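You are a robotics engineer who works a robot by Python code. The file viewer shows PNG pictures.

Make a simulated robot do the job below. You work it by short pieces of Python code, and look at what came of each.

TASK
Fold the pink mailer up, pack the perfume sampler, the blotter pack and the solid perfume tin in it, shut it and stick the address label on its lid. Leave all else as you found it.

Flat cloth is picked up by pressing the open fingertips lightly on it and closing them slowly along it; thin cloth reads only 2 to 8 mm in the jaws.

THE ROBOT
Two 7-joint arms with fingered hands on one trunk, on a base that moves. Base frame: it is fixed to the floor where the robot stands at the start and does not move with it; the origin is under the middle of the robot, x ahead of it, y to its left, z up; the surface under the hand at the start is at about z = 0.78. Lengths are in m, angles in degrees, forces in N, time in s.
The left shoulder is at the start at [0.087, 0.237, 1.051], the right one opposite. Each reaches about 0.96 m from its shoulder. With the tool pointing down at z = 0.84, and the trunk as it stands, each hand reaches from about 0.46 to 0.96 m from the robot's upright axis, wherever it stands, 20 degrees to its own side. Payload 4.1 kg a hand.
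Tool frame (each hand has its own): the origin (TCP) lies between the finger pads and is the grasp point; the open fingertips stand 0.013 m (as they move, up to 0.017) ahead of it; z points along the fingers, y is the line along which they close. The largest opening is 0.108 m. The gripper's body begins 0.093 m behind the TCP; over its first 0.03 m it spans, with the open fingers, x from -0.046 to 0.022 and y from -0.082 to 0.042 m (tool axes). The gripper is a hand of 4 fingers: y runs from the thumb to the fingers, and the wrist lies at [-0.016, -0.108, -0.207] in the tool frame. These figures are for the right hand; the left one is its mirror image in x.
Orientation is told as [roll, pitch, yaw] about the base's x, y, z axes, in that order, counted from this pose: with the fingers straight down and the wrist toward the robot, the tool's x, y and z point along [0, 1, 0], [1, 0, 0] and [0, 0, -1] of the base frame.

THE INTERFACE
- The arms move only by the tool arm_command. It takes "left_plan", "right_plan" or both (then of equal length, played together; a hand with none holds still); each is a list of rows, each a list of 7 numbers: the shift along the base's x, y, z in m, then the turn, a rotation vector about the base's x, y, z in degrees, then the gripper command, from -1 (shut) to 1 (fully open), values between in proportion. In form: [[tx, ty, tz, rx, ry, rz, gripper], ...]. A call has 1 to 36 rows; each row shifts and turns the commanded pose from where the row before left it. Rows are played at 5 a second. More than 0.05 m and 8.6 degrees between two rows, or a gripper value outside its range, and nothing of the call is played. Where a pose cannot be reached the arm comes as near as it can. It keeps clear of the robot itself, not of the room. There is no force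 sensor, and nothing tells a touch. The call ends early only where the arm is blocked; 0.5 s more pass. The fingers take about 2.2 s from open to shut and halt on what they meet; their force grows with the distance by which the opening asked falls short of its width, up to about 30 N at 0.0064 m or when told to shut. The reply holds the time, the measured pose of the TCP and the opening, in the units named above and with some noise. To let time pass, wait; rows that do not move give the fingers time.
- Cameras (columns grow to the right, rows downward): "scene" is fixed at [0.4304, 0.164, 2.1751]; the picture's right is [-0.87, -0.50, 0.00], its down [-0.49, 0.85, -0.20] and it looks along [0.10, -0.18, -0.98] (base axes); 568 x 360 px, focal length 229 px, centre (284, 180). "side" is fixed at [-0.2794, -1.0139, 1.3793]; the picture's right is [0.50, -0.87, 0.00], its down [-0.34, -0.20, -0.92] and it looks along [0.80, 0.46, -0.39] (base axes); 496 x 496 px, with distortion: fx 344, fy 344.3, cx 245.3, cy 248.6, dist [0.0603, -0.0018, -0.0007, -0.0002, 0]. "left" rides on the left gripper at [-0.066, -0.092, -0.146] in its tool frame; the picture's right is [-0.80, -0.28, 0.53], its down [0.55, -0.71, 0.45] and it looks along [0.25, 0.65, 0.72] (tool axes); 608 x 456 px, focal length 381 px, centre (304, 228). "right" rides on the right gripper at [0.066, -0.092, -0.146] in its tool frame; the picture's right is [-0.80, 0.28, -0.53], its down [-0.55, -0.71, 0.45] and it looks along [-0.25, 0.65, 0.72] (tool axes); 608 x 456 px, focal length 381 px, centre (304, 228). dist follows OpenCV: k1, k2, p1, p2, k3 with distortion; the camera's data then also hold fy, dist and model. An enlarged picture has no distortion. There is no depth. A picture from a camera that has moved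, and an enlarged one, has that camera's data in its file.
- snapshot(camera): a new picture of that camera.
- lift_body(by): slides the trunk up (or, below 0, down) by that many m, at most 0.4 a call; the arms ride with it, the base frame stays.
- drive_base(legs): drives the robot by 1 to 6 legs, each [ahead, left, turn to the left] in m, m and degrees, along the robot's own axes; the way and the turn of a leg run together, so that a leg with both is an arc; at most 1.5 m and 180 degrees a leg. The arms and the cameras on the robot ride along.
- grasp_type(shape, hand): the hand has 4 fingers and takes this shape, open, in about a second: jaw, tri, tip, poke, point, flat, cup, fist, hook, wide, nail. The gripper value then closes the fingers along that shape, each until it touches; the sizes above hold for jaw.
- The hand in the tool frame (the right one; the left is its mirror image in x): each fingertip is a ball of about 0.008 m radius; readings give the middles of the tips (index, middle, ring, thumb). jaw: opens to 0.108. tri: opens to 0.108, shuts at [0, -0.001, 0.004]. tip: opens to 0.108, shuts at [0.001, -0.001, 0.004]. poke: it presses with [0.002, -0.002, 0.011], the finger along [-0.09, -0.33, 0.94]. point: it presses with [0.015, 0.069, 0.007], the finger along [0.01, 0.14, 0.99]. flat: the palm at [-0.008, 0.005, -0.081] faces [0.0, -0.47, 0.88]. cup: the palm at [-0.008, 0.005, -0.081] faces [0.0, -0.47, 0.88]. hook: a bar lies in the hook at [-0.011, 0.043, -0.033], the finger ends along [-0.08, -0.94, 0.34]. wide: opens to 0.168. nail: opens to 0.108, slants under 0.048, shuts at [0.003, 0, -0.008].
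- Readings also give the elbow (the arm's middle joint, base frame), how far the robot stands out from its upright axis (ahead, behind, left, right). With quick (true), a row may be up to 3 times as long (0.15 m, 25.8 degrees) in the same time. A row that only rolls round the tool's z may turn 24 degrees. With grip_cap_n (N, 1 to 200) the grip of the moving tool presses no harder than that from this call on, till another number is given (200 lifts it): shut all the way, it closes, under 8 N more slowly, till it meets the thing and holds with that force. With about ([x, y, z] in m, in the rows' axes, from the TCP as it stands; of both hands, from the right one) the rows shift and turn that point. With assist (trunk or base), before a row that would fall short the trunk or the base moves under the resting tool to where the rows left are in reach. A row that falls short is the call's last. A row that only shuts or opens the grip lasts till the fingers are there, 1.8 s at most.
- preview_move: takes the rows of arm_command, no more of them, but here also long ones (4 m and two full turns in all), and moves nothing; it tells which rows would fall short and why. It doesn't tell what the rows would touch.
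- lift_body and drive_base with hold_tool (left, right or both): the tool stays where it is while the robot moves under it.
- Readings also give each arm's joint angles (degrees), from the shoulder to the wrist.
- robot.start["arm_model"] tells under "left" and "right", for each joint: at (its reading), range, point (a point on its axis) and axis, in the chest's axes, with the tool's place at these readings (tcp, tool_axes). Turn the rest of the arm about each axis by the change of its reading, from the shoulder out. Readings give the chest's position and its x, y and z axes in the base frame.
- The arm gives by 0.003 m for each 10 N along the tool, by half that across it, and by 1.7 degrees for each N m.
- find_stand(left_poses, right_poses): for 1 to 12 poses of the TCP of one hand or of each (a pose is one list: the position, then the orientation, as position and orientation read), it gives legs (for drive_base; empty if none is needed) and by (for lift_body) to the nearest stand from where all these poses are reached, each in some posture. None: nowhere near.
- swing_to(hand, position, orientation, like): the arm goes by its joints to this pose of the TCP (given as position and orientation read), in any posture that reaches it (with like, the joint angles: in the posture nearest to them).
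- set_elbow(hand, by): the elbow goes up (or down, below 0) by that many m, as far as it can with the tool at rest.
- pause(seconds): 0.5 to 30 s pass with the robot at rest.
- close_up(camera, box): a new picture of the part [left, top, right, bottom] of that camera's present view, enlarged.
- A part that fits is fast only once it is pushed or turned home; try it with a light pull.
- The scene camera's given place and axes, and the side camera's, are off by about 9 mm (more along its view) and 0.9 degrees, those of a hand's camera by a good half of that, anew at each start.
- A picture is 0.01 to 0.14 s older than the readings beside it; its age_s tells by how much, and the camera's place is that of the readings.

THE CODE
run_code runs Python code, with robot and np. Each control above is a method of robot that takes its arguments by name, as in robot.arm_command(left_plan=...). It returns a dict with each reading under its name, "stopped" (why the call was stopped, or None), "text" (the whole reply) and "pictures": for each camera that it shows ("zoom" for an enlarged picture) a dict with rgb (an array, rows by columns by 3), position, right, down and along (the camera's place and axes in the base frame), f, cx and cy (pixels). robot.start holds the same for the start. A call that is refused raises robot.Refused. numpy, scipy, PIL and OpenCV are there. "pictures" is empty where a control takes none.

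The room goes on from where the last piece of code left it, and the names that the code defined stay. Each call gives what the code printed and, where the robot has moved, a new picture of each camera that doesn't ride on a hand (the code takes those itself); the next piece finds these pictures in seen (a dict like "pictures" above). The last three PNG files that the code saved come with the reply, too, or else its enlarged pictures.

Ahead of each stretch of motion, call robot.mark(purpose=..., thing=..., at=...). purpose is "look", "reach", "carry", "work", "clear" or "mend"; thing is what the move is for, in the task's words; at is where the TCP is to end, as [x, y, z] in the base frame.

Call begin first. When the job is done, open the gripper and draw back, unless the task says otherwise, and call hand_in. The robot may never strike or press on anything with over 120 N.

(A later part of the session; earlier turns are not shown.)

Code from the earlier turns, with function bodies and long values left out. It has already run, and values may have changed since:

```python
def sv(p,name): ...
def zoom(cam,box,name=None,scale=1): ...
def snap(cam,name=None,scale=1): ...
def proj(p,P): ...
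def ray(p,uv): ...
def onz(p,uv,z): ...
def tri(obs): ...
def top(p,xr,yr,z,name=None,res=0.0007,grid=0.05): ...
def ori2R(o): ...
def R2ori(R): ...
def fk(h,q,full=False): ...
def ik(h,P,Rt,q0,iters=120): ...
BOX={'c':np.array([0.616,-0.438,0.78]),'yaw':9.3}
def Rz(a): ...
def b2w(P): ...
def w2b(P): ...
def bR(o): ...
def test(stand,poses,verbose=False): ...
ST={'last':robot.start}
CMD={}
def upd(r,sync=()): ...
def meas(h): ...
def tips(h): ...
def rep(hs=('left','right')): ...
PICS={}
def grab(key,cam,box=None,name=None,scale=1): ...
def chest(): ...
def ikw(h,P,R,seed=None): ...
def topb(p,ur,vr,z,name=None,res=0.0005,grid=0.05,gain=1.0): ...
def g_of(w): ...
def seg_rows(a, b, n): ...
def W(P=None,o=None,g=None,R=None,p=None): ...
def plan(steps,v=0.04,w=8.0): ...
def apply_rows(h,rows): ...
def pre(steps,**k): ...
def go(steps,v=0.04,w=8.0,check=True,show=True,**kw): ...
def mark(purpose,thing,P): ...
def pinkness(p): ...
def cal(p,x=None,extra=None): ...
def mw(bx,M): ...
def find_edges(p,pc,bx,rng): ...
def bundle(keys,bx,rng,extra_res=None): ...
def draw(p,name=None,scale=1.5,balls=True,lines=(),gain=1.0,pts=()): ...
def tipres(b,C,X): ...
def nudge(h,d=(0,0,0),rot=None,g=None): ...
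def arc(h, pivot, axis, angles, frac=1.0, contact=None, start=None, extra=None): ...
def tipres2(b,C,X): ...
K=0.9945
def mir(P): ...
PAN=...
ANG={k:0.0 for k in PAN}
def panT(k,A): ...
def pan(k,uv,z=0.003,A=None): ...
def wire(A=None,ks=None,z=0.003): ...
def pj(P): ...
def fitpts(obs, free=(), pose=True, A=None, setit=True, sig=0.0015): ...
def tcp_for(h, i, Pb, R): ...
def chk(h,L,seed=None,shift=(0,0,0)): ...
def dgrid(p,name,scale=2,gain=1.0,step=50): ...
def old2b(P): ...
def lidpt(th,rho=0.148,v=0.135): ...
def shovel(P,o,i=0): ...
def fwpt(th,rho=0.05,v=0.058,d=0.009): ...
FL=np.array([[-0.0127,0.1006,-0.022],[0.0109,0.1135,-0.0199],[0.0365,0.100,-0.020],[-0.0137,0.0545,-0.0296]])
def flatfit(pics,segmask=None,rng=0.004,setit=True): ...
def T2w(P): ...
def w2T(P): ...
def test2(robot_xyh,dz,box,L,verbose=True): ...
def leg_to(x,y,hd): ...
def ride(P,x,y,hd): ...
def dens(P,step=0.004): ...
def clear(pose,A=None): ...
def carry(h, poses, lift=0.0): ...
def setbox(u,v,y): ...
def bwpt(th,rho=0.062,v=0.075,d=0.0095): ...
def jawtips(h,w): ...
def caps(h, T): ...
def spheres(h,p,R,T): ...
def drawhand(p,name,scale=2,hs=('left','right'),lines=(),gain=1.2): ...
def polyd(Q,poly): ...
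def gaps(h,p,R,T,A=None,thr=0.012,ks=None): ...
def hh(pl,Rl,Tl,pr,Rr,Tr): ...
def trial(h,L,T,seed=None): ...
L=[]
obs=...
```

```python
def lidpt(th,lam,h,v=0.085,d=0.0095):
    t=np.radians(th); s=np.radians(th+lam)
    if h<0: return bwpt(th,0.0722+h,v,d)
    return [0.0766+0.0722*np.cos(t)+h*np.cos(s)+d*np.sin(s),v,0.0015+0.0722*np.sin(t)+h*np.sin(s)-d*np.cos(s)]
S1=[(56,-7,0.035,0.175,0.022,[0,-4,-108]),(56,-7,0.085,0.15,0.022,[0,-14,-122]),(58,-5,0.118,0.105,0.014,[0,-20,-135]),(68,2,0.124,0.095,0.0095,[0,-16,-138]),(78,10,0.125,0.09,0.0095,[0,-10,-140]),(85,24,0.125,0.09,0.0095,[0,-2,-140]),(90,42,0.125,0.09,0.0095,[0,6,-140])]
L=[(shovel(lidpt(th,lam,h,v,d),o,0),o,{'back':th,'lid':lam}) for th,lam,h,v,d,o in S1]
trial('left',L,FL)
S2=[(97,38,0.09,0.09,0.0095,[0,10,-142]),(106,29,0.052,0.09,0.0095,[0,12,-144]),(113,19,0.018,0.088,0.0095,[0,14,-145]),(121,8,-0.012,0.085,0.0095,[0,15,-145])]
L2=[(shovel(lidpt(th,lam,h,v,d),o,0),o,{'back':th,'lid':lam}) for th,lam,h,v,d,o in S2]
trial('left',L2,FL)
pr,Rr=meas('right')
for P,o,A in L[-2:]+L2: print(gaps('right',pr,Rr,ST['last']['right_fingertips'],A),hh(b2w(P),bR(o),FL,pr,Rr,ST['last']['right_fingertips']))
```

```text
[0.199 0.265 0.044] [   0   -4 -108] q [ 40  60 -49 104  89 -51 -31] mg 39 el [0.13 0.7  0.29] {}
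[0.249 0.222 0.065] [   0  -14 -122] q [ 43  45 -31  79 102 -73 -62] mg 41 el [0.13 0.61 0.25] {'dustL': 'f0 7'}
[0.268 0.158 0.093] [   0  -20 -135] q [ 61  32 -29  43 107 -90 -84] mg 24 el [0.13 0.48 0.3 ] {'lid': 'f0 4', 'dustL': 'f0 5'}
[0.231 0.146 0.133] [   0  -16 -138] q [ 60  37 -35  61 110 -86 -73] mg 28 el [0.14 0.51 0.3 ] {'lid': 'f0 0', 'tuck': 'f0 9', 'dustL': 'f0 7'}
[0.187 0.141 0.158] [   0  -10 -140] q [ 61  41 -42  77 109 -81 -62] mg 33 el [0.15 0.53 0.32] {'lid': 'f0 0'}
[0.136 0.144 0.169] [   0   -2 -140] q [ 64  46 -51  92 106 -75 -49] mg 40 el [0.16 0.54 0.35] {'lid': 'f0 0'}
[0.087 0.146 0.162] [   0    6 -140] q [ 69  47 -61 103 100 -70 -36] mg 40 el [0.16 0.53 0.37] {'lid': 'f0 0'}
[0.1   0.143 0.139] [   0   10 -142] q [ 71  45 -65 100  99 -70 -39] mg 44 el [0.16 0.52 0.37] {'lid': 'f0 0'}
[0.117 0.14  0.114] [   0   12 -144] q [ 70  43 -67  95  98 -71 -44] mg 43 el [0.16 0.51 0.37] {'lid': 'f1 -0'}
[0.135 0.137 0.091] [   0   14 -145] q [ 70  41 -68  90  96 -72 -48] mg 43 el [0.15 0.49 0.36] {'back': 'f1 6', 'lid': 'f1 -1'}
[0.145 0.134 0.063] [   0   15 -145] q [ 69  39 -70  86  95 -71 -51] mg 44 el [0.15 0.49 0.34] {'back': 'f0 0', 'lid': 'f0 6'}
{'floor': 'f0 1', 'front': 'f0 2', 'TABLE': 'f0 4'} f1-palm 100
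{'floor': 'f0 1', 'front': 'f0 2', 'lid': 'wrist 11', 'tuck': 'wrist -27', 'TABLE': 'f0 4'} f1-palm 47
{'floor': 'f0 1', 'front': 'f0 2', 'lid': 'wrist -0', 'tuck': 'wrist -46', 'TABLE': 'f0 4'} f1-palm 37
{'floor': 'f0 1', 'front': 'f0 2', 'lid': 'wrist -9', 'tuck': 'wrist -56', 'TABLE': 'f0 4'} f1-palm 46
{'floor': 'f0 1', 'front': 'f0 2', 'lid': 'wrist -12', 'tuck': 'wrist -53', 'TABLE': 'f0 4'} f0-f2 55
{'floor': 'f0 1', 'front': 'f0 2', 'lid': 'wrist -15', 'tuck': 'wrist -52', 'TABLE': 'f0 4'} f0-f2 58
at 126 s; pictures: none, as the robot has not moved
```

```python
TJ=jawtips('right',0)
def mingap(h,p,R,T,A,ks):
    A={**ANG,**A}; S,N=spheres(h,p,R,T); B=(S[:,:3]-BOX['c'])@Rz(BOX['yaw']); m=1
    for k in ks:
        Rp,tp=panT(k,A); L=(B-tp)@Rp; m=min(m,(np.hypot(polyd(L[:,:2],np.array(PAN[k][3])*K),L[:,2]-0.0015)-S[:,3]-0.0015).min())
    return m
print('calib',mingap('right',pr,Rr,TJ,{'back':140,'lid':-27},['lid','tuck']))
res=[]
for yaw in(15,30,45,60,75,90):
  for pit in(0,-10,-20):
    for rol in(0,-10,-20):
      for u in(-0.04,-0.03,-0.02,-0.01):
        o=[rol,pit,yaw]; R=bR(o); P=b2w([u,-0.045,0.018])
        a=mingap('right',P,R,TJ,{'back':90,'lid':44},['lid','tuck','dustR']); b=mingap('right',P,R,TJ,{'back':118,'lid':10},['lid','tuck','dustR']); f=mingap('right',P,R,TJ,{},['front'])
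        if f>0.002: res.append((min(a,b+0.01),a,b,f,o,u))
res.sort(key=lambda r:-r[0])
for r in res[:14]:
    q,ep,er,mg=ikw('right',b2w([r[5],-0.045,0.018]),bR(r[4])); c,Rc=chest()
    print(np.round(r[:4],3),r[4],r[5],np.round(q),int(mg),np.round(w2b(Rc@fk('right',q,True)[2][3]+c),2))
```

```text
calib -0.0177376179401319
[0.024 0.035 0.014 0.005] [-20, -20, 75] -0.03 [ 54.  51. -83.  68. -24.  55.  48.] 60 [-0.43 -0.14  0.29]
[0.02  0.032 0.01  0.008] [-10, -20, 75] -0.04 [ 57.  47. -83.  61. -28.  65.  57.] 49 [-0.41 -0.13  0.29]
[0.02 0.02 0.01 0.01] [-20, -10, 75] -0.03 [ 58.  53. -85.  73. -34.  48.  56.] 61 [-0.43 -0.14  0.32]
[0.019 0.031 0.009 0.003] [-20, -20, 60] -0.02 [ 56.  55. -89.  81. -12.  33.  48.] 57 [-0.46 -0.15  0.31]
[0.017 0.03  0.007 0.002] [-20, -20, 90] -0.04 [ 57.  45. -83.  56. -27.  73.  42.] 41 [-0.39 -0.13  0.29]
[0.017 0.019 0.007 0.002] [-10, -10, 60] -0.04 [ 60.  55. -89.  77. -34.  41.  73.] 58 [-0.44 -0.15  0.33]
[0.016 0.028 0.006 0.005] [-10, -20, 60] -0.03 [ 56.  53. -85.  72. -22.  46.  62.] 61 [-0.44 -0.14  0.31]
[0.016 0.028 0.006 0.014] [-20, -20, 75] -0.02 [ 55.  49. -83.  66. -23.  55.  48.] 59 [-0.42 -0.13  0.29]
[0.015 0.028 0.005 0.006] [0, -20, 60] -0.04 [ 57.  49. -84.  64. -26.  59.  70.] 55 [-0.42 -0.13  0.3 ]
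[0.013 0.026 0.003 0.003] [0, -20, 45] -0.03 [ 57.  54. -89.  76. -18.  39.  73.] 57 [-0.44 -0.15  0.32]
[0.013 0.025 0.003 0.004] [-20, -20, 45] -0.01 [ 58.  58. -94.  98.  26.   8.  19.] 46 [-0.47 -0.15  0.33]
[0.013 0.025 0.003 0.004] [-10, -20, 45] -0.02 [ 60.  57. -96.  86.  -3.  24.  55.] 51 [-0.45 -0.15  0.34]
[0.013 0.025 0.003 0.003] [-10, -20, 15] -0.01 [ 36.  52. -64. 107.  21. -24.  30.] 37 [-0.51 -0.12  0.23]
[0.012 0.013 0.002 0.012] [-10, -10, 75] -0.04 [ 60.  49. -84.  67. -38.  59.  65.] 56 [-0.41 -0.14  0.32]
at 126 s; pictures: none, as the robot has not moved
```

```python
oR=[-20,-10,75]
mark('reach','floor and lid of the pink mailer',[-0.03,-0.045,0.018])
Lw=[(shovel(lidpt(th,lam,h,v,d),o,0),o) for th,lam,h,v,d,o in [(56,-7,0.035,0.18,0.028,[0,-4,-108]),(56,-7,0.08,0.16,0.028,[0,-12,-120]),(56,-7,0.112,0.115,0.024,[0,-18,-130])]]
trial('left',[(P,o,{}) for P,o in Lw],FL)
steps=[{'right':W([-0.037,0.034,0.03]),'n':2},
 {'right':W([-0.033,-0.005,0.036],[-20,-5,82]),'left':W(*Lw[0]),'n':2},
 {'right':W([-0.03,-0.044,0.028],oR),'left':W(*Lw[1]),'n':3},
 {'right':W([-0.03,-0.045,0.009]),'left':W(*Lw[2]),'n':3}]
go(steps)
print(ST['last']['right_fingertips'])
p=grab('s0','scene',[245,95,375,183]); draw(p,'a.png',2,False,wire(),1.3)
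p=grab('s1','side',[120,170,300,330]); drawhand(p,'b.png',2,lines=wire())
```

```text
[0.204 0.27  0.04 ] [   0   -4 -108] q [ 40  60 -48 104  90 -51 -32] mg 40 el [0.13 0.7  0.29] {}
[0.249 0.235 0.061] [   0  -12 -120] q [ 42  47 -32  82 101 -71 -59] mg 44 el [0.13 0.63 0.25] {}
[0.275 0.175 0.078] [   0  -18 -130] q [ 56  35 -29  52 105 -85 -78] mg 30 el [0.13 0.51 0.28] {}
t 129.5 stopped None
left box [0.2739 0.1747 0.0797] ori [   0.2  -18.2 -129.7] err mm [-1.6 -0.2  1.6] w 0.0 q [ 58.  41. -43.  56. 118. -77. -79.] elbow [0.15 0.53 0.3 ]
right box [-0.0285 -0.0441  0.0189] ori [-19.5 -10.7  74.9] err mm [1.5 0.9 9.9] w 0.0 q [  83.   51. -129.   85.   19.   38.   21.] elbow [-0.37 -0.14  0.43]
[[0.0122, 0.0073, 0.0059], [-0.0106, -0.003, 0.001], [-0.0266, 0.0052, 0.0003], [0.0044, 0.0046, 0.0001]]
at 131 s; pictures: scene, side, a.png, b.png
```

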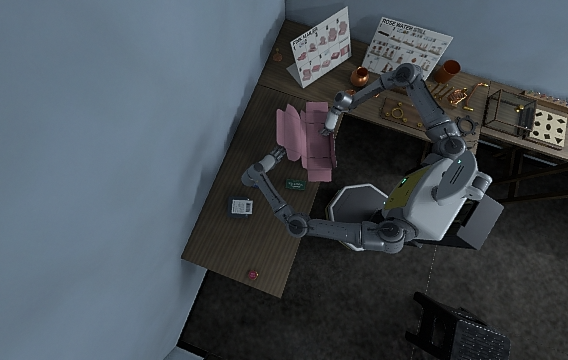

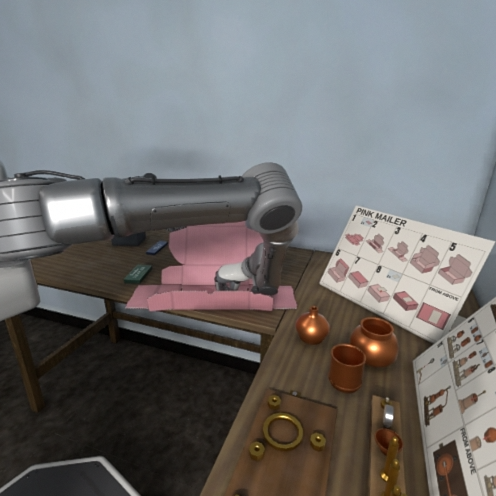

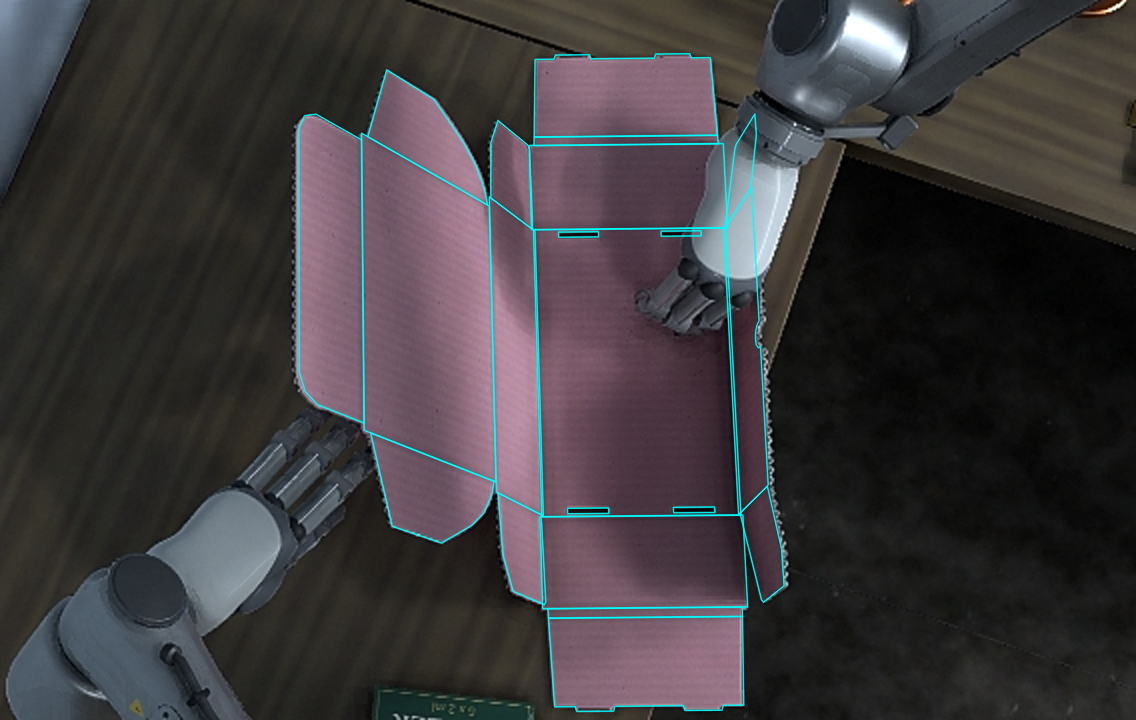

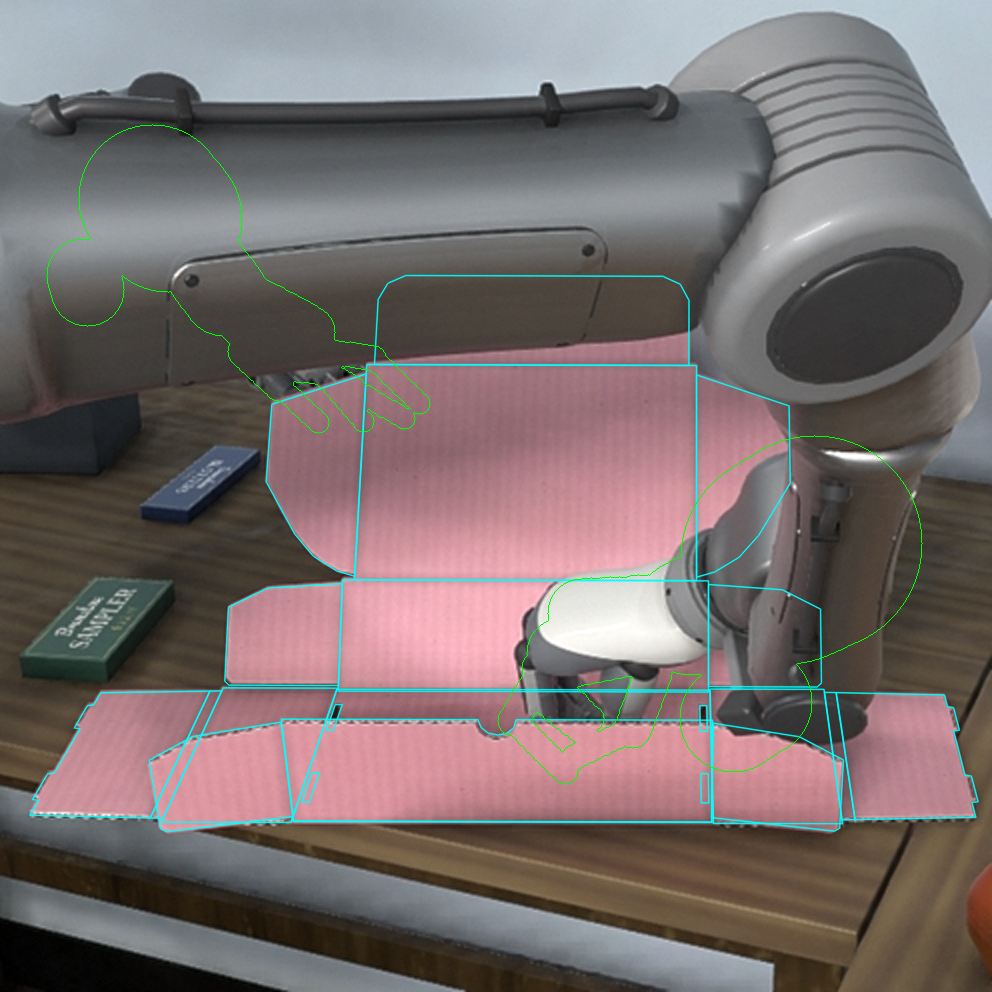

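```python
L=[(shovel(lidpt(th,lam,h,v,d),o,0),o,{'back':th,'lid':lam}) for th,lam,h,v,d,o in [(61,-3,0.121,0.098,0.0095,[0,-17,-136])]+S1[3:]]
mark('work','lid hinge of the pink mailer',L[-1][0])
go([{'left':W(P,o)} for P,o,A in L],v=0.026,w=6)
ANG.update(back=90,lid=42)
p=grab('s0','scene',[245,95,375,183]); draw(p,'a.png',2,False,wire(),1.3)
p=grab('s1','side',[120,170,300,330]); draw(p,'b.png',2,False,wire())
p=grab('l','left'); draw(p,'c.png',1.5,True,wire(),1.5)
```

```text
t 135.5 stopped None
left box [0.0878 0.1473 0.1609] ori [   0.2    5.8 -139.7] err mm [ 1.2  1.2 -0.7] w 0.1038 q [ 68.  47. -59. 105.  99. -70. -35.] elbow [0.17 0.54 0.37]
at 138 s; pictures: scene, side, a.png, b.png, c.png
```

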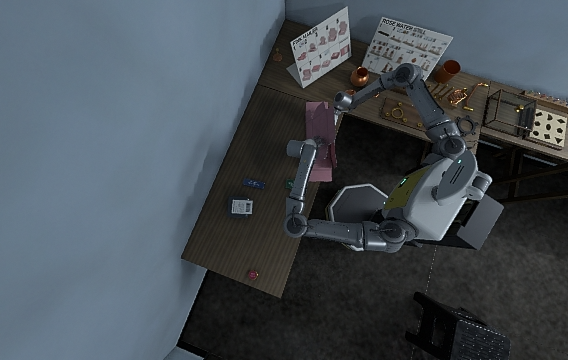

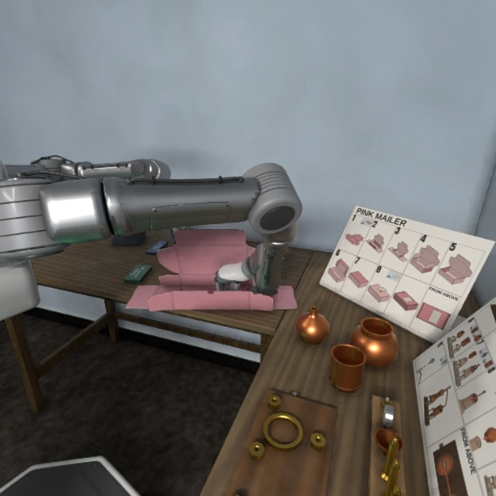

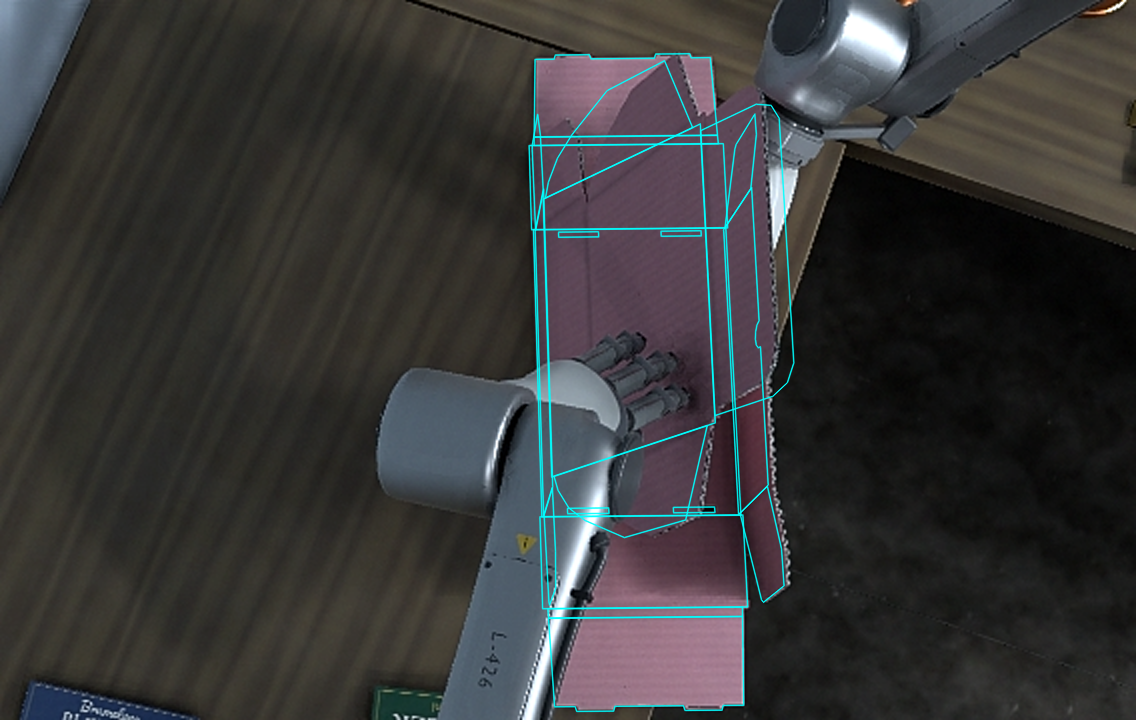

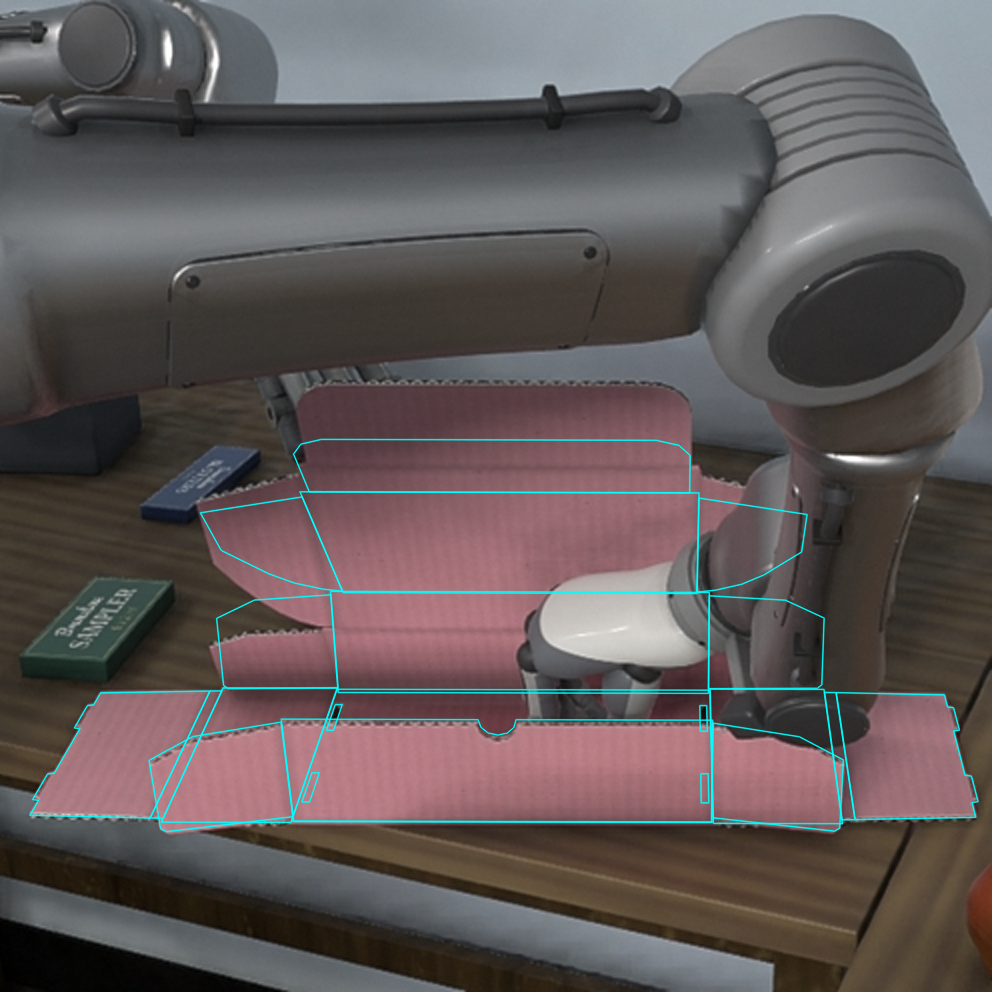

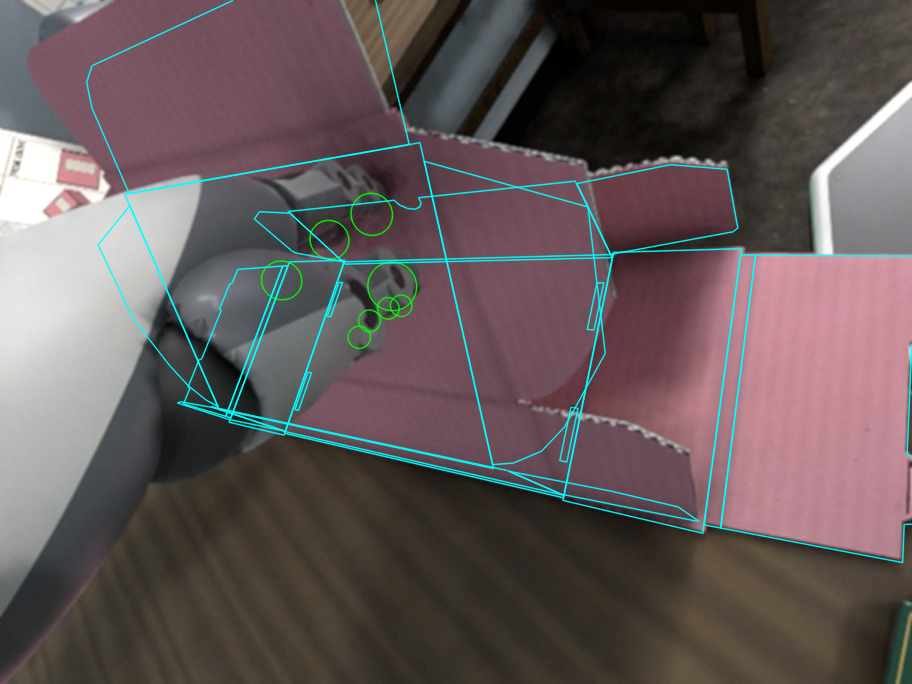

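```python
ANG.update(back=120,lid=-6)
obs=[('s1','lid',(0.1492,0.1112),0.003,(339,628),2),('s1','dustL',(0.2705,0.1732),0.003,(198,501),2),('s1','lid',(0.2993,-0.1112),0.003,(699,466),2),('s1','beL',(0.131,0.1918),0.003,(210,647),2),
('s1','tuck',(0.3648,0.088),0.0015,(322,384),2),('s1','tuck',(0.3648,-0.088),0.0015,(663,384),2),
('l','lid',(0.2993,0.1112),0.0,(398,112),1.5),('l','dustL',(0.2705,0.1732),0.0,(586,163),1.5),('l','beL',(0.131,0.1918),0.0,(689,452),1.5),('l','back',(0.1492,0.119),0.0,(530,405),1.5),
('s0','dustR',(0.2705,-0.1732),0.0,(676,55),2),('s0','beR',(0.131,-0.1918),0.0,(567,120),2),('s0','lid',(0.2993,-0.1112),0.0,(702,114),2)]
fitpts(obs,free=('back','lid','tuck','beL','beR'),pose=False)
draw(PICS['s0'],'a.png',2,False,wire(),1.3)
p=grab('r','right'); draw(p,'b.png',1.5,False,wire(),1.2)
p=grab('z','scene',[325,90,365,125],'c.png',2)
pr,Rr=meas('right'); print(gaps('right',pr,Rr,TJ,None,0.03)); rep()
```

```text
shift mm (u,v) [-0. -0.] yaw 0.0 {'back': np.float64(119.0), 'lid': np.float64(-2.4), 'tuck': np.float64(-2.0), 'beL': np.float64(1.5), 'beR': np.float64(-0.2)} res mm [-2.7  1.6 -1.5  1.3  0.1  2.9 -1.   1.5  0.7 -0.2 -3.5  0.3 -1.   1.5 -1.9  3.   0.2  1.8 -0.2  2.1 -0.8 -1.8  0.4 -1.7  0.8 -0.8]
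{'floor': 'f0 4', 'front': 'th 16', 'back': 'f2 29', 'lid': 'palm 19', 'TABLE': 'f0 7'}
t 135.5 stopped None
left box [0.0878 0.1473 0.1609] ori [   0.2    5.8 -139.7] err mm [ 1.2  1.2 -0.7] w 0.1038 q [ 68.  47. -59. 105.  99. -70. -35.] elbow [0.17 0.54 0.37]
right box [-0.0246 -0.0425  0.02  ] ori [-19.9 -10.8  74.8] err mm [ 5.4  2.5 11. ] w 0.0 q [  83.   51. -129.   85.   19.   38.   20.] elbow [-0.37 -0.14  0.43]
at 141 s; pictures: a.png, b.png, c.png
```

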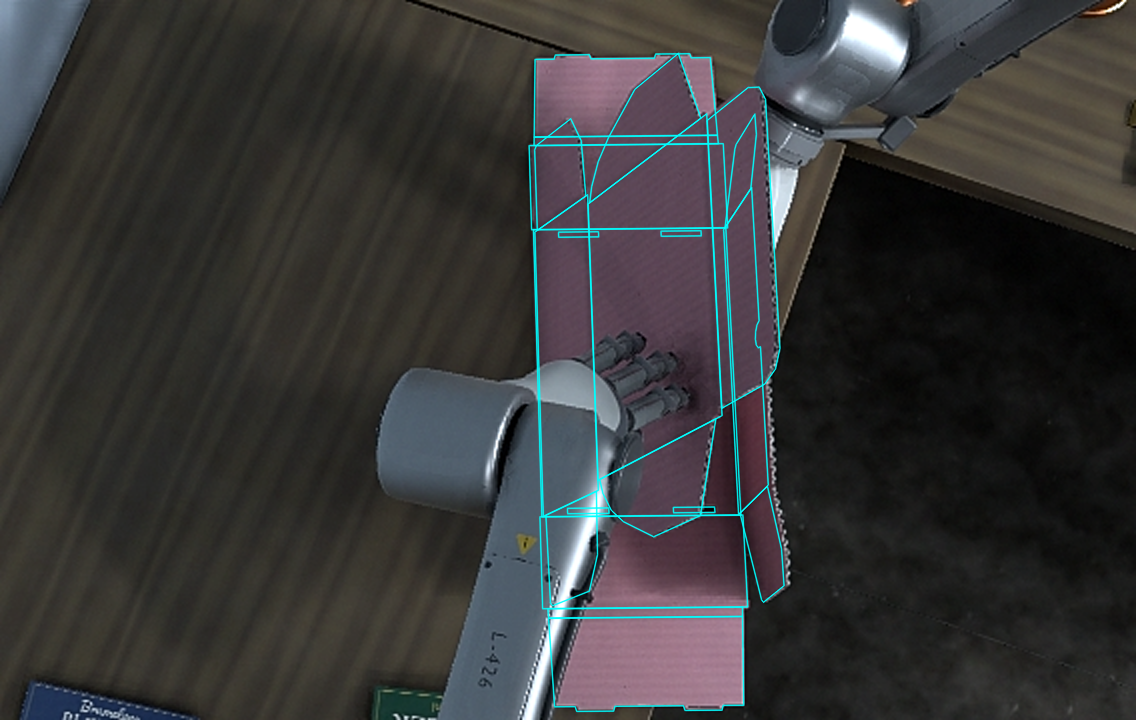

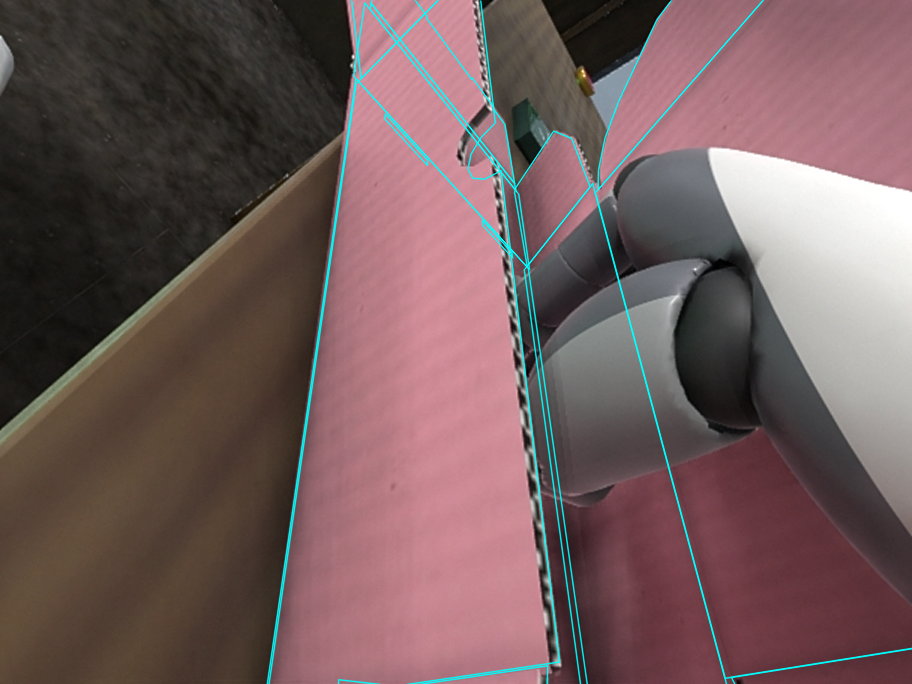

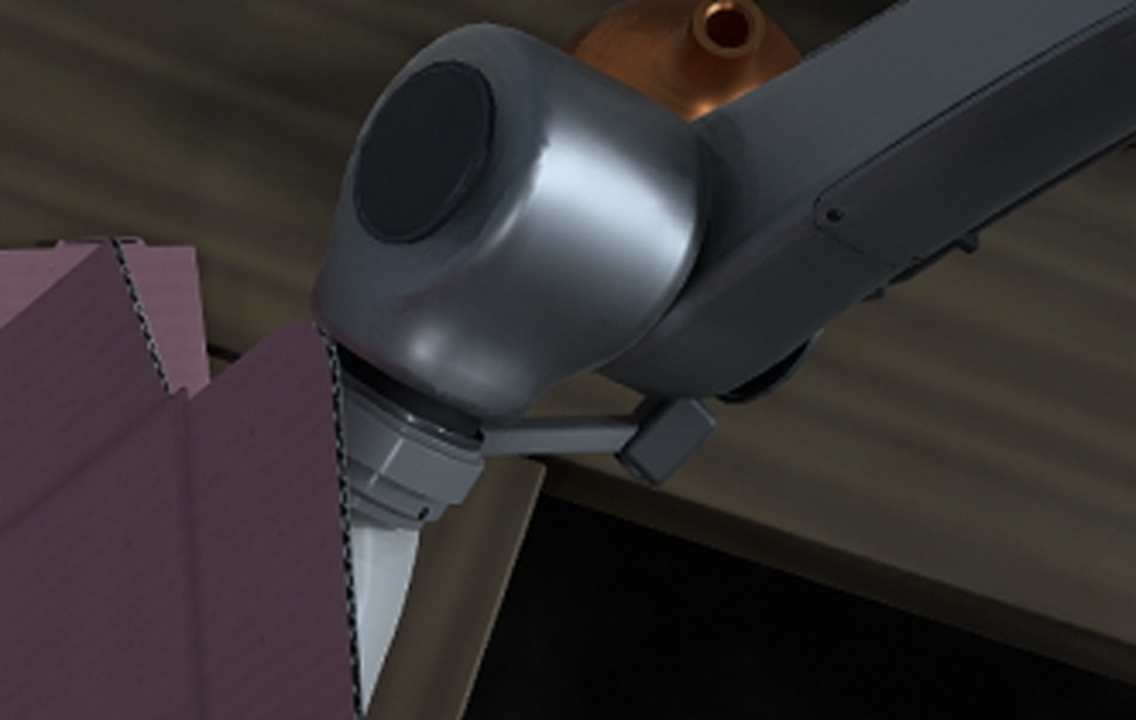

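```python
A_=[(104,-4,0.09,0.092,[0,5,-138]),(92,-5,0.035,0.096,[0,5,-134]),(80,-6,-0.018,0.108,[0,5,-124]),(76,-6,-0.034,0.145,[0,6,-108]),(78,-6,-0.039,0.174,[0,7,-97])]
L=[(shovel(lidpt(th,lam,h,v),o,0),o,{'back':th,'lid':lam}) for th,lam,h,v,o in A_]
o=[0,7,-92]
E1=[([0.072,0.176,0.033],{'back':90,'beL':15}),([0.05,0.17,0.037],{'back':85,'beL':42}),([0.031,0.158,0.043],{'back':72,'beL':70}),([0.022,0.14,0.048],{'back':60,'beL':90})]
E2=[([0.021,0.112,0.05],{'back':52,'beL':120}),([0.022,0.088,0.05],{'back':48,'beL':142})]
L1=[(shovel(P,o,0),o,{'lid':-6,**A}) for P,A in E1]; L2=[(shovel(P,o,0),o,{'lid':-6,**A}) for P,A in E2]
trial('left',L+L1+L2,FL)
```

```text
[0.137 0.151 0.149] [   0    5 -138] q [ 67  47 -59  96 102 -72 -43] mg 43 el [0.17 0.54 0.36] {'lid': 'f0 -0', 'dustL': 'f0 11'}
[0.165 0.161 0.095] [   0    5 -134] q [ 62  46 -59  91  98 -69 -46] mg 46 el [0.16 0.55 0.33] {'lid': 'f0 -0', 'dustL': 'f0 7'}
[0.163 0.186 0.04 ] [   0    5 -124] q [ 55  48 -59  96  89 -61 -36] mg 47 el [0.15 0.58 0.3 ] {'back': 'f0 0', 'lid': 'f0 3', 'beL': 'f0 3', 'dustL': 'f0 2'}
[0.139 0.238 0.025] [   0    6 -108] q [ 47  56 -61 111  73 -54 -10] mg 32 el [0.14 0.65 0.29] {'beL': 'f0 -1'}
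[0.118 0.274 0.022] [  0   7 -97] q [ 41  60 -61 120  59 -55   9] mg 23 el [0.13 0.69 0.28] {'beL': 'f0 -2'}
[0.088 0.278 0.023] [  0   7 -92] q [ 39  60 -62 126  51 -57  20] mg 18 el [0.13 0.7  0.27] {'beL': 'f0 1'}
[0.066 0.272 0.027] [  0   7 -92] q [ 40  59 -64 128  48 -58  25] mg 15 el [0.13 0.69 0.27] {'beL': 'f0 3'}
[0.047 0.26  0.033] [  0   7 -92] q [ 42  57 -67 130  46 -60  29] mg 14 el [0.13 0.68 0.27] {'beL': 'f1 4'}
[0.038 0.242 0.038] [  0   7 -92] q [ 45  55 -68 129  45 -61  31] mg 14 el [0.14 0.66 0.27] {'beL': 'f1 -1'}
[0.037 0.214 0.04 ] [  0   7 -92] q [ 48  51 -70 126  46 -61  32] mg 18 el [0.14 0.63 0.27] {'beL': 'f1 0'}
[0.038 0.19  0.04 ] [  0   7 -92] q [ 50  48 -70 122  47 -61  32] mg 21 el [0.14 0.6  0.27] {'beL': 'f2 -1'}
at 141 s; pictures: none, as the robot has not moved
```

```python
mark('work','back left ear of the pink mailer',L2[-1][0])
go([{'left':W(P,o),'v':0.035} for P,o,A in L[:3]]+[{'left':W(P,o),'v':0.022} for P,o,A in L[3:]]+[{'left':W(P,o),'v':0.014} for P,o,A in L1[:3]])
ANG.update(back=72,lid=-6,beL=70,beR=0,tuck=0)
p=grab('s0','scene',[245,95,375,183]); draw(p,'a.png',2,True,wire(),1.3)
p=grab('s1','side',[120,170,300,330]); draw(p,'b.png',2,True,wire())
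p=grab('l','left'); draw(p,'c.png',1.5,True,wire(),1.5)
```

```text
t 145.7 stopped None
left box [0.0468 0.2596 0.0348] ori [  0.2   7.  -91.7] err mm [-0.4 -0.4  1.4] w 0.0 q [ 40.  56. -63. 130.  46. -62.  27.] elbow [0.12 0.68 0.26]
at 149 s; pictures: scene, side, a.png, b.png, c.png
```

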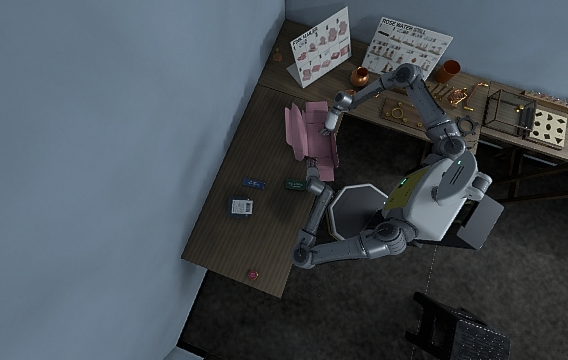

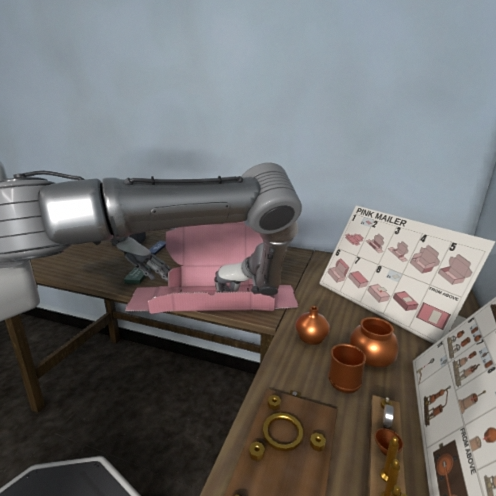

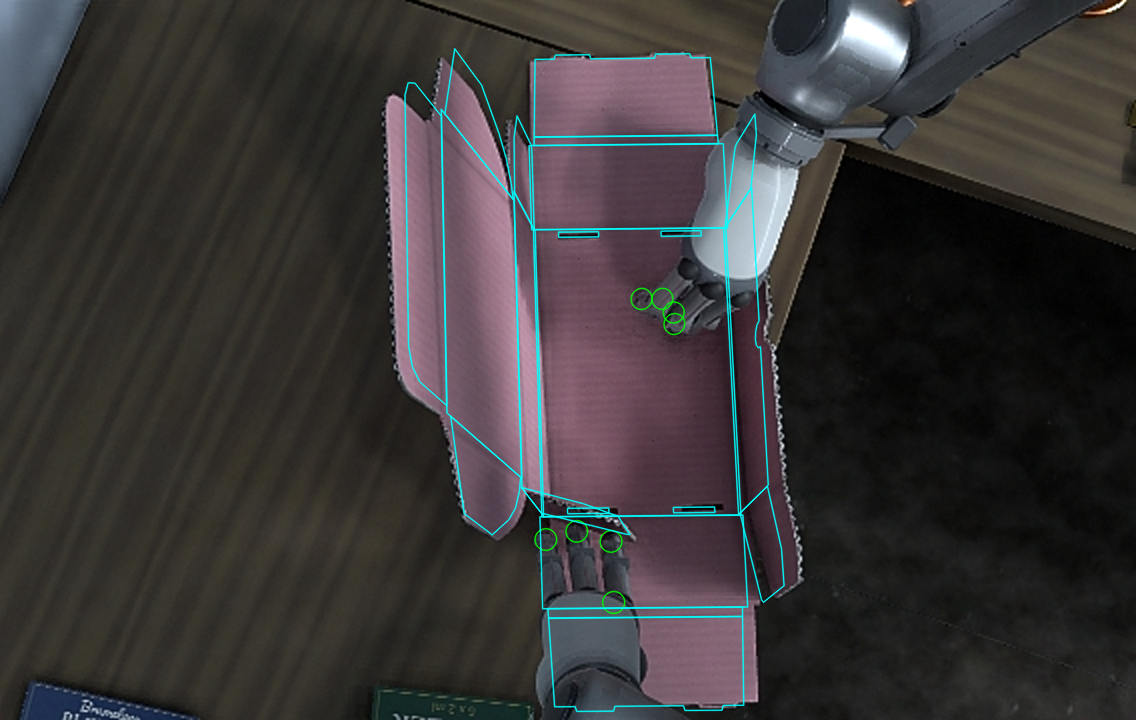

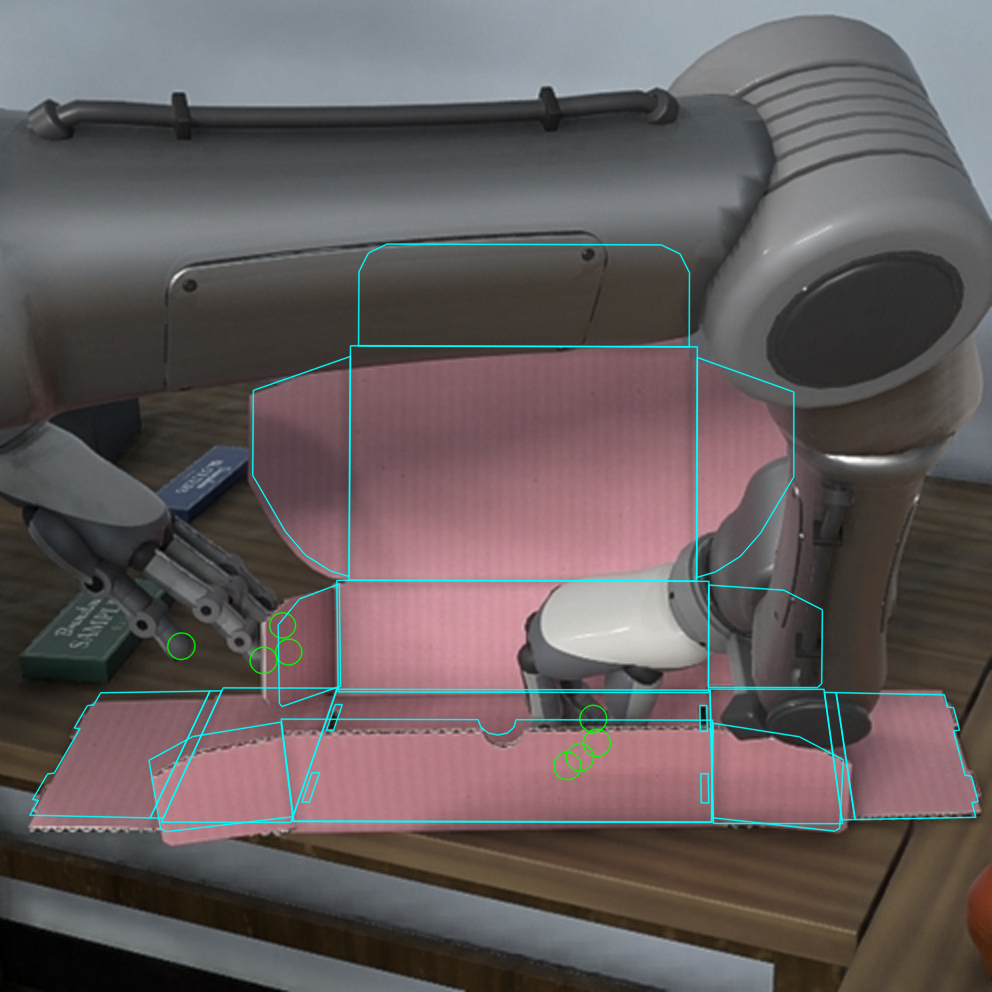

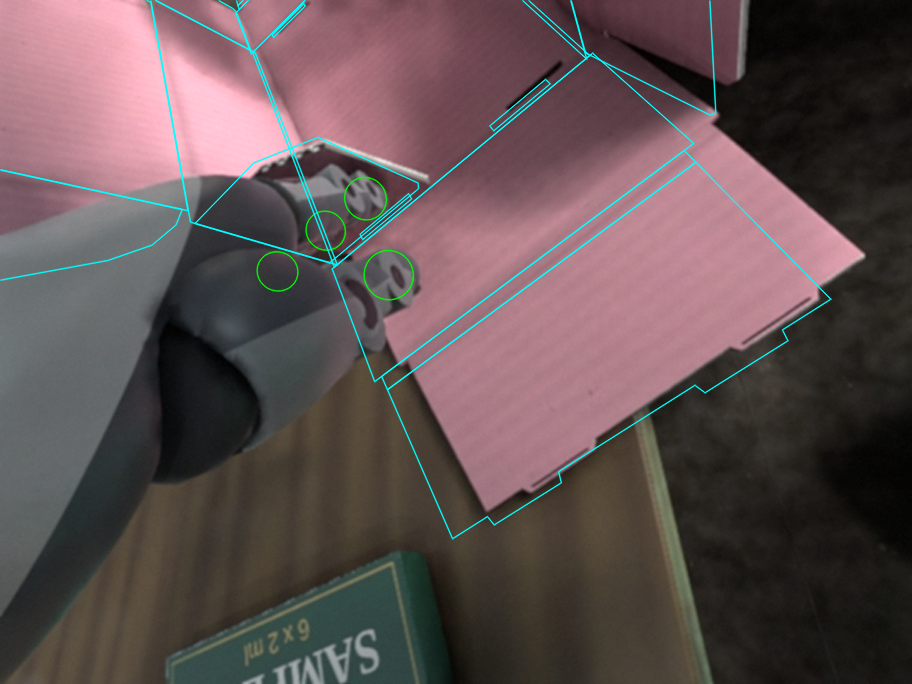

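```python
obs=[('l','inL',(0.0716,0.2703),0.003,(487,510),1.5),('l','inL',(-0.0716,0.2703),0.003,(864,255),1.5),('l','floor',(-0.057,0.1155),0.003,(561,64),1.5),('l','floor',(-0.025,0.1155),0.003,(508,108),1.5),('l','sideL',(-0.0785,0.1935),0.003,(718,117),1.5),
('l','beL',(0.131,0.1918),0.0015,(324,145),1.5),('l','beL',(0.082,0.1918),0.0015,(428,179),1.5),
('s1','inL',(-0.0716,0.2703),0.003,(30,827),2),('s1','inR',(-0.0716,-0.2703),0.003,(979,815),2),('s1','dustL',(0.2705,0.1732),0.003,(250,394),2),('s1','front',(-0.1488,0.0105),0.0,(485,734),2),('s1','feL',(-0.131,0.1918),0.0,(152,776),2),('s1','back',(0.1492,0.119),0.003,(334,583),2),('s1','beL',(0.131,0.1918),0.0015,(263,622),2),
('s0','inR',(0.0716,-0.2703),0.003,(531,60),2),('s0','inL',(-0.0716,0.2703),0.003,(758,701),2),('s0','dustR',(0.2705,-0.1732),0.003,(443,58),2),('s0','feL',(-0.131,0.1918),0.0015,(801,579),2),('s0','beL',(0.082,0.1918),0.0015,(633,540),2)]
fitpts(obs,free=('back','lid','beL','front','feL'))
draw(PICS['s0'],'a.png',2,True,wire(),1.3); draw(PICS['l'],'c.png',1.5,True,wire(),1.5); rep(); print(ST['last']['right_fingertips'])
```

```text
shift mm (u,v) [-5.6 -2. ] yaw 1.78 {'back': np.float64(67.1), 'lid': np.float64(-2.8), 'beL': np.float64(63.7), 'front': np.float64(79.9), 'feL': np.float64(-8.4)} res mm [-1.   3.1  0.1  1.7 -0.2 -0.1 -1.4  1.9 -1.5 -0.4 -1.6 -0.5  0.4  1.  -0.1  1.   1.9 -0.2 -0.7  1.8 -0.3 -0.1 -0.1  0.1  0.2  1.7  1.1 -0.2  0.5 -0.2  3.
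 -1.2 -0.5 -1.9 -0.   0.4  3.1  1.7]
t 145.7 stopped None
left box [0.0605 0.2599 0.0348] ori [  0.2   7.  -93.5] err mm [-0.4 -0.4  1.4] w 0.0 q [ 40.  56. -63. 130.  46. -62.  27.] elbow [0.15 0.68 0.26]
right box [-0.0241 -0.0426  0.018 ] ori [-19.9 -10.8  73. ] err mm [ 1.6 -0.4  9. ] w 0.0 q [  83.   51. -129.   85.   19.   38.   20.] elbow [-0.37 -0.13  0.43]
[[0.0075, 0.0086, 0.0059], [-0.01, -0.003, -0.0005], [-0.0266, 0.0052, 0.0003], [0.0026, 0.0029, 0.0009]]
at 149 s; pictures: a.png, c.png
```

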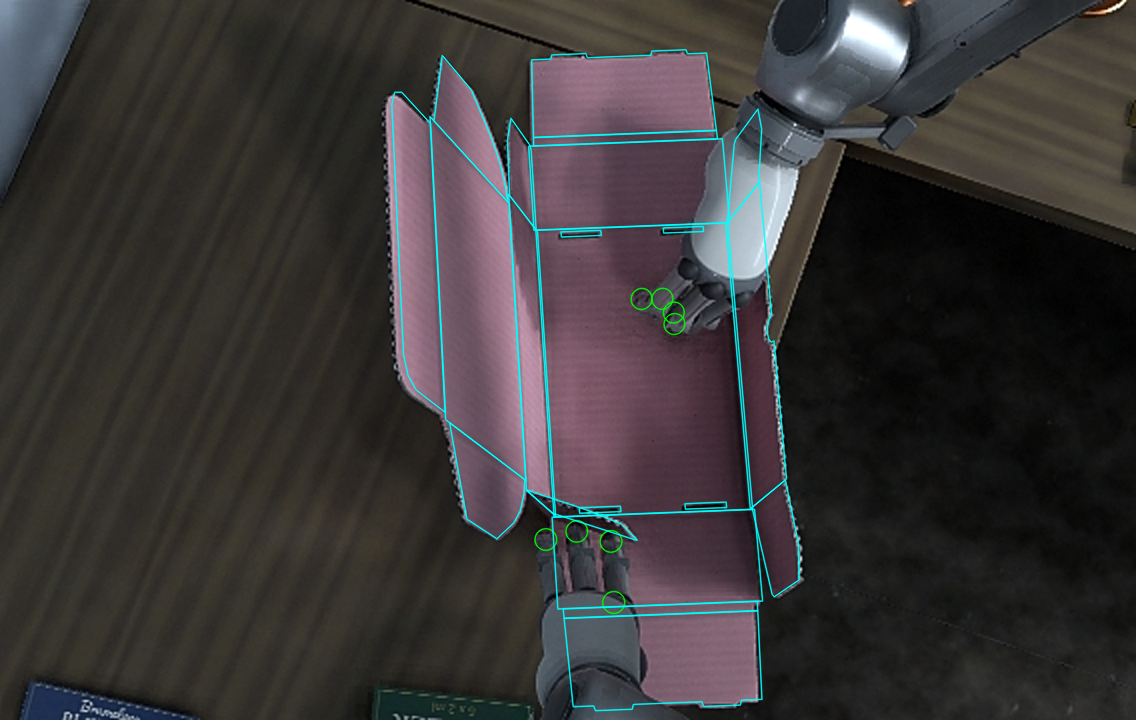

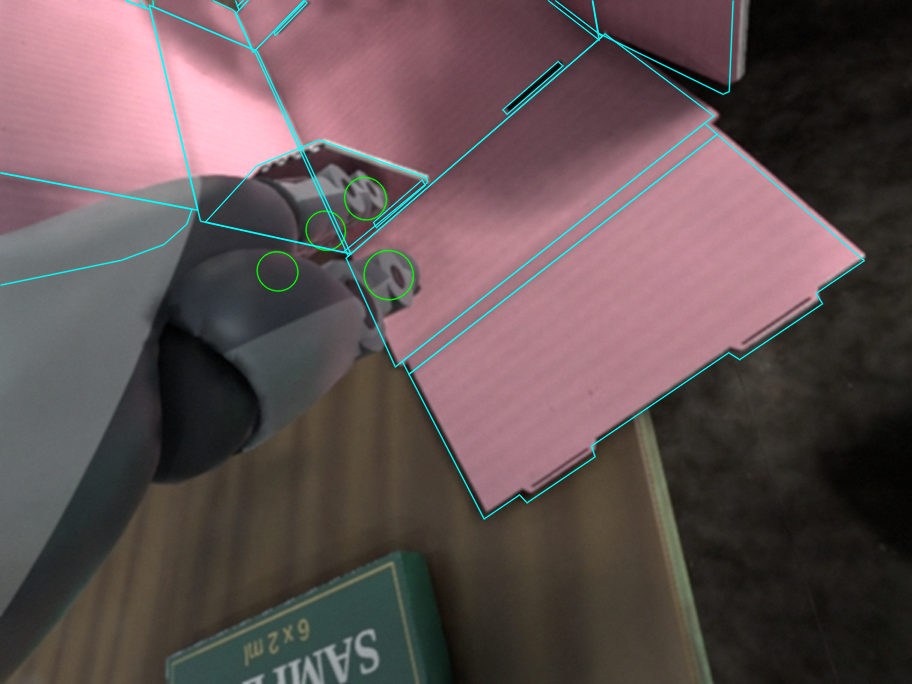

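```python
o=[0,7,-93]
E2=[([0.027,0.142,0.047],{'back':62,'beL':88}),([0.022,0.114,0.049],{'back':54,'beL':118}),([0.022,0.092,0.05],{'back':50,'beL':138})]
L2=[(shovel(P,o,0),o,{'lid':-4,**A}) for P,A in E2]
trial('left',L2,FL)
go([{'left':W(P,o),'v':0.012} for P,o,A in L2])
ANG.update(L2[-1][2])
p=grab('s0','scene',[245,95,375,183]); draw(p,'a.png',2,True,wire(),1.3)
p=grab('s1','side',[120,170,300,330]); draw(p,'b.png',2,True,wire())
p=grab('r','right'); draw(p,'c.png',1.5,True,wire(),1.2)
```

```text
[0.045 0.244 0.037] [  0   7 -93] q [ 44  55 -68 130  44 -62  32] mg 14 el [0.16 0.65 0.27] {'beL': 'f1 -1'}
[0.04  0.216 0.039] [  0   7 -93] q [ 48  51 -70 127  44 -62  34] mg 17 el [0.16 0.62 0.27] {'beL': 'f1 -1'}
[0.04  0.194 0.04 ] [  0   7 -93] q [ 50  49 -71 124  45 -62  34] mg 19 el [0.16 0.6  0.27] {'beL': 'f2 -3'}
t 153.0 stopped None
left box [0.0402 0.1937 0.0434] ori [  0.2   7.  -93.2] err mm [0.1 0.  3. ] w 0.0 q [ 45.  46. -64. 125.  45. -67.  31.] elbow [0.15 0.61 0.24]
at 156 s; pictures: scene, side, a.png, b.png, c.png
```

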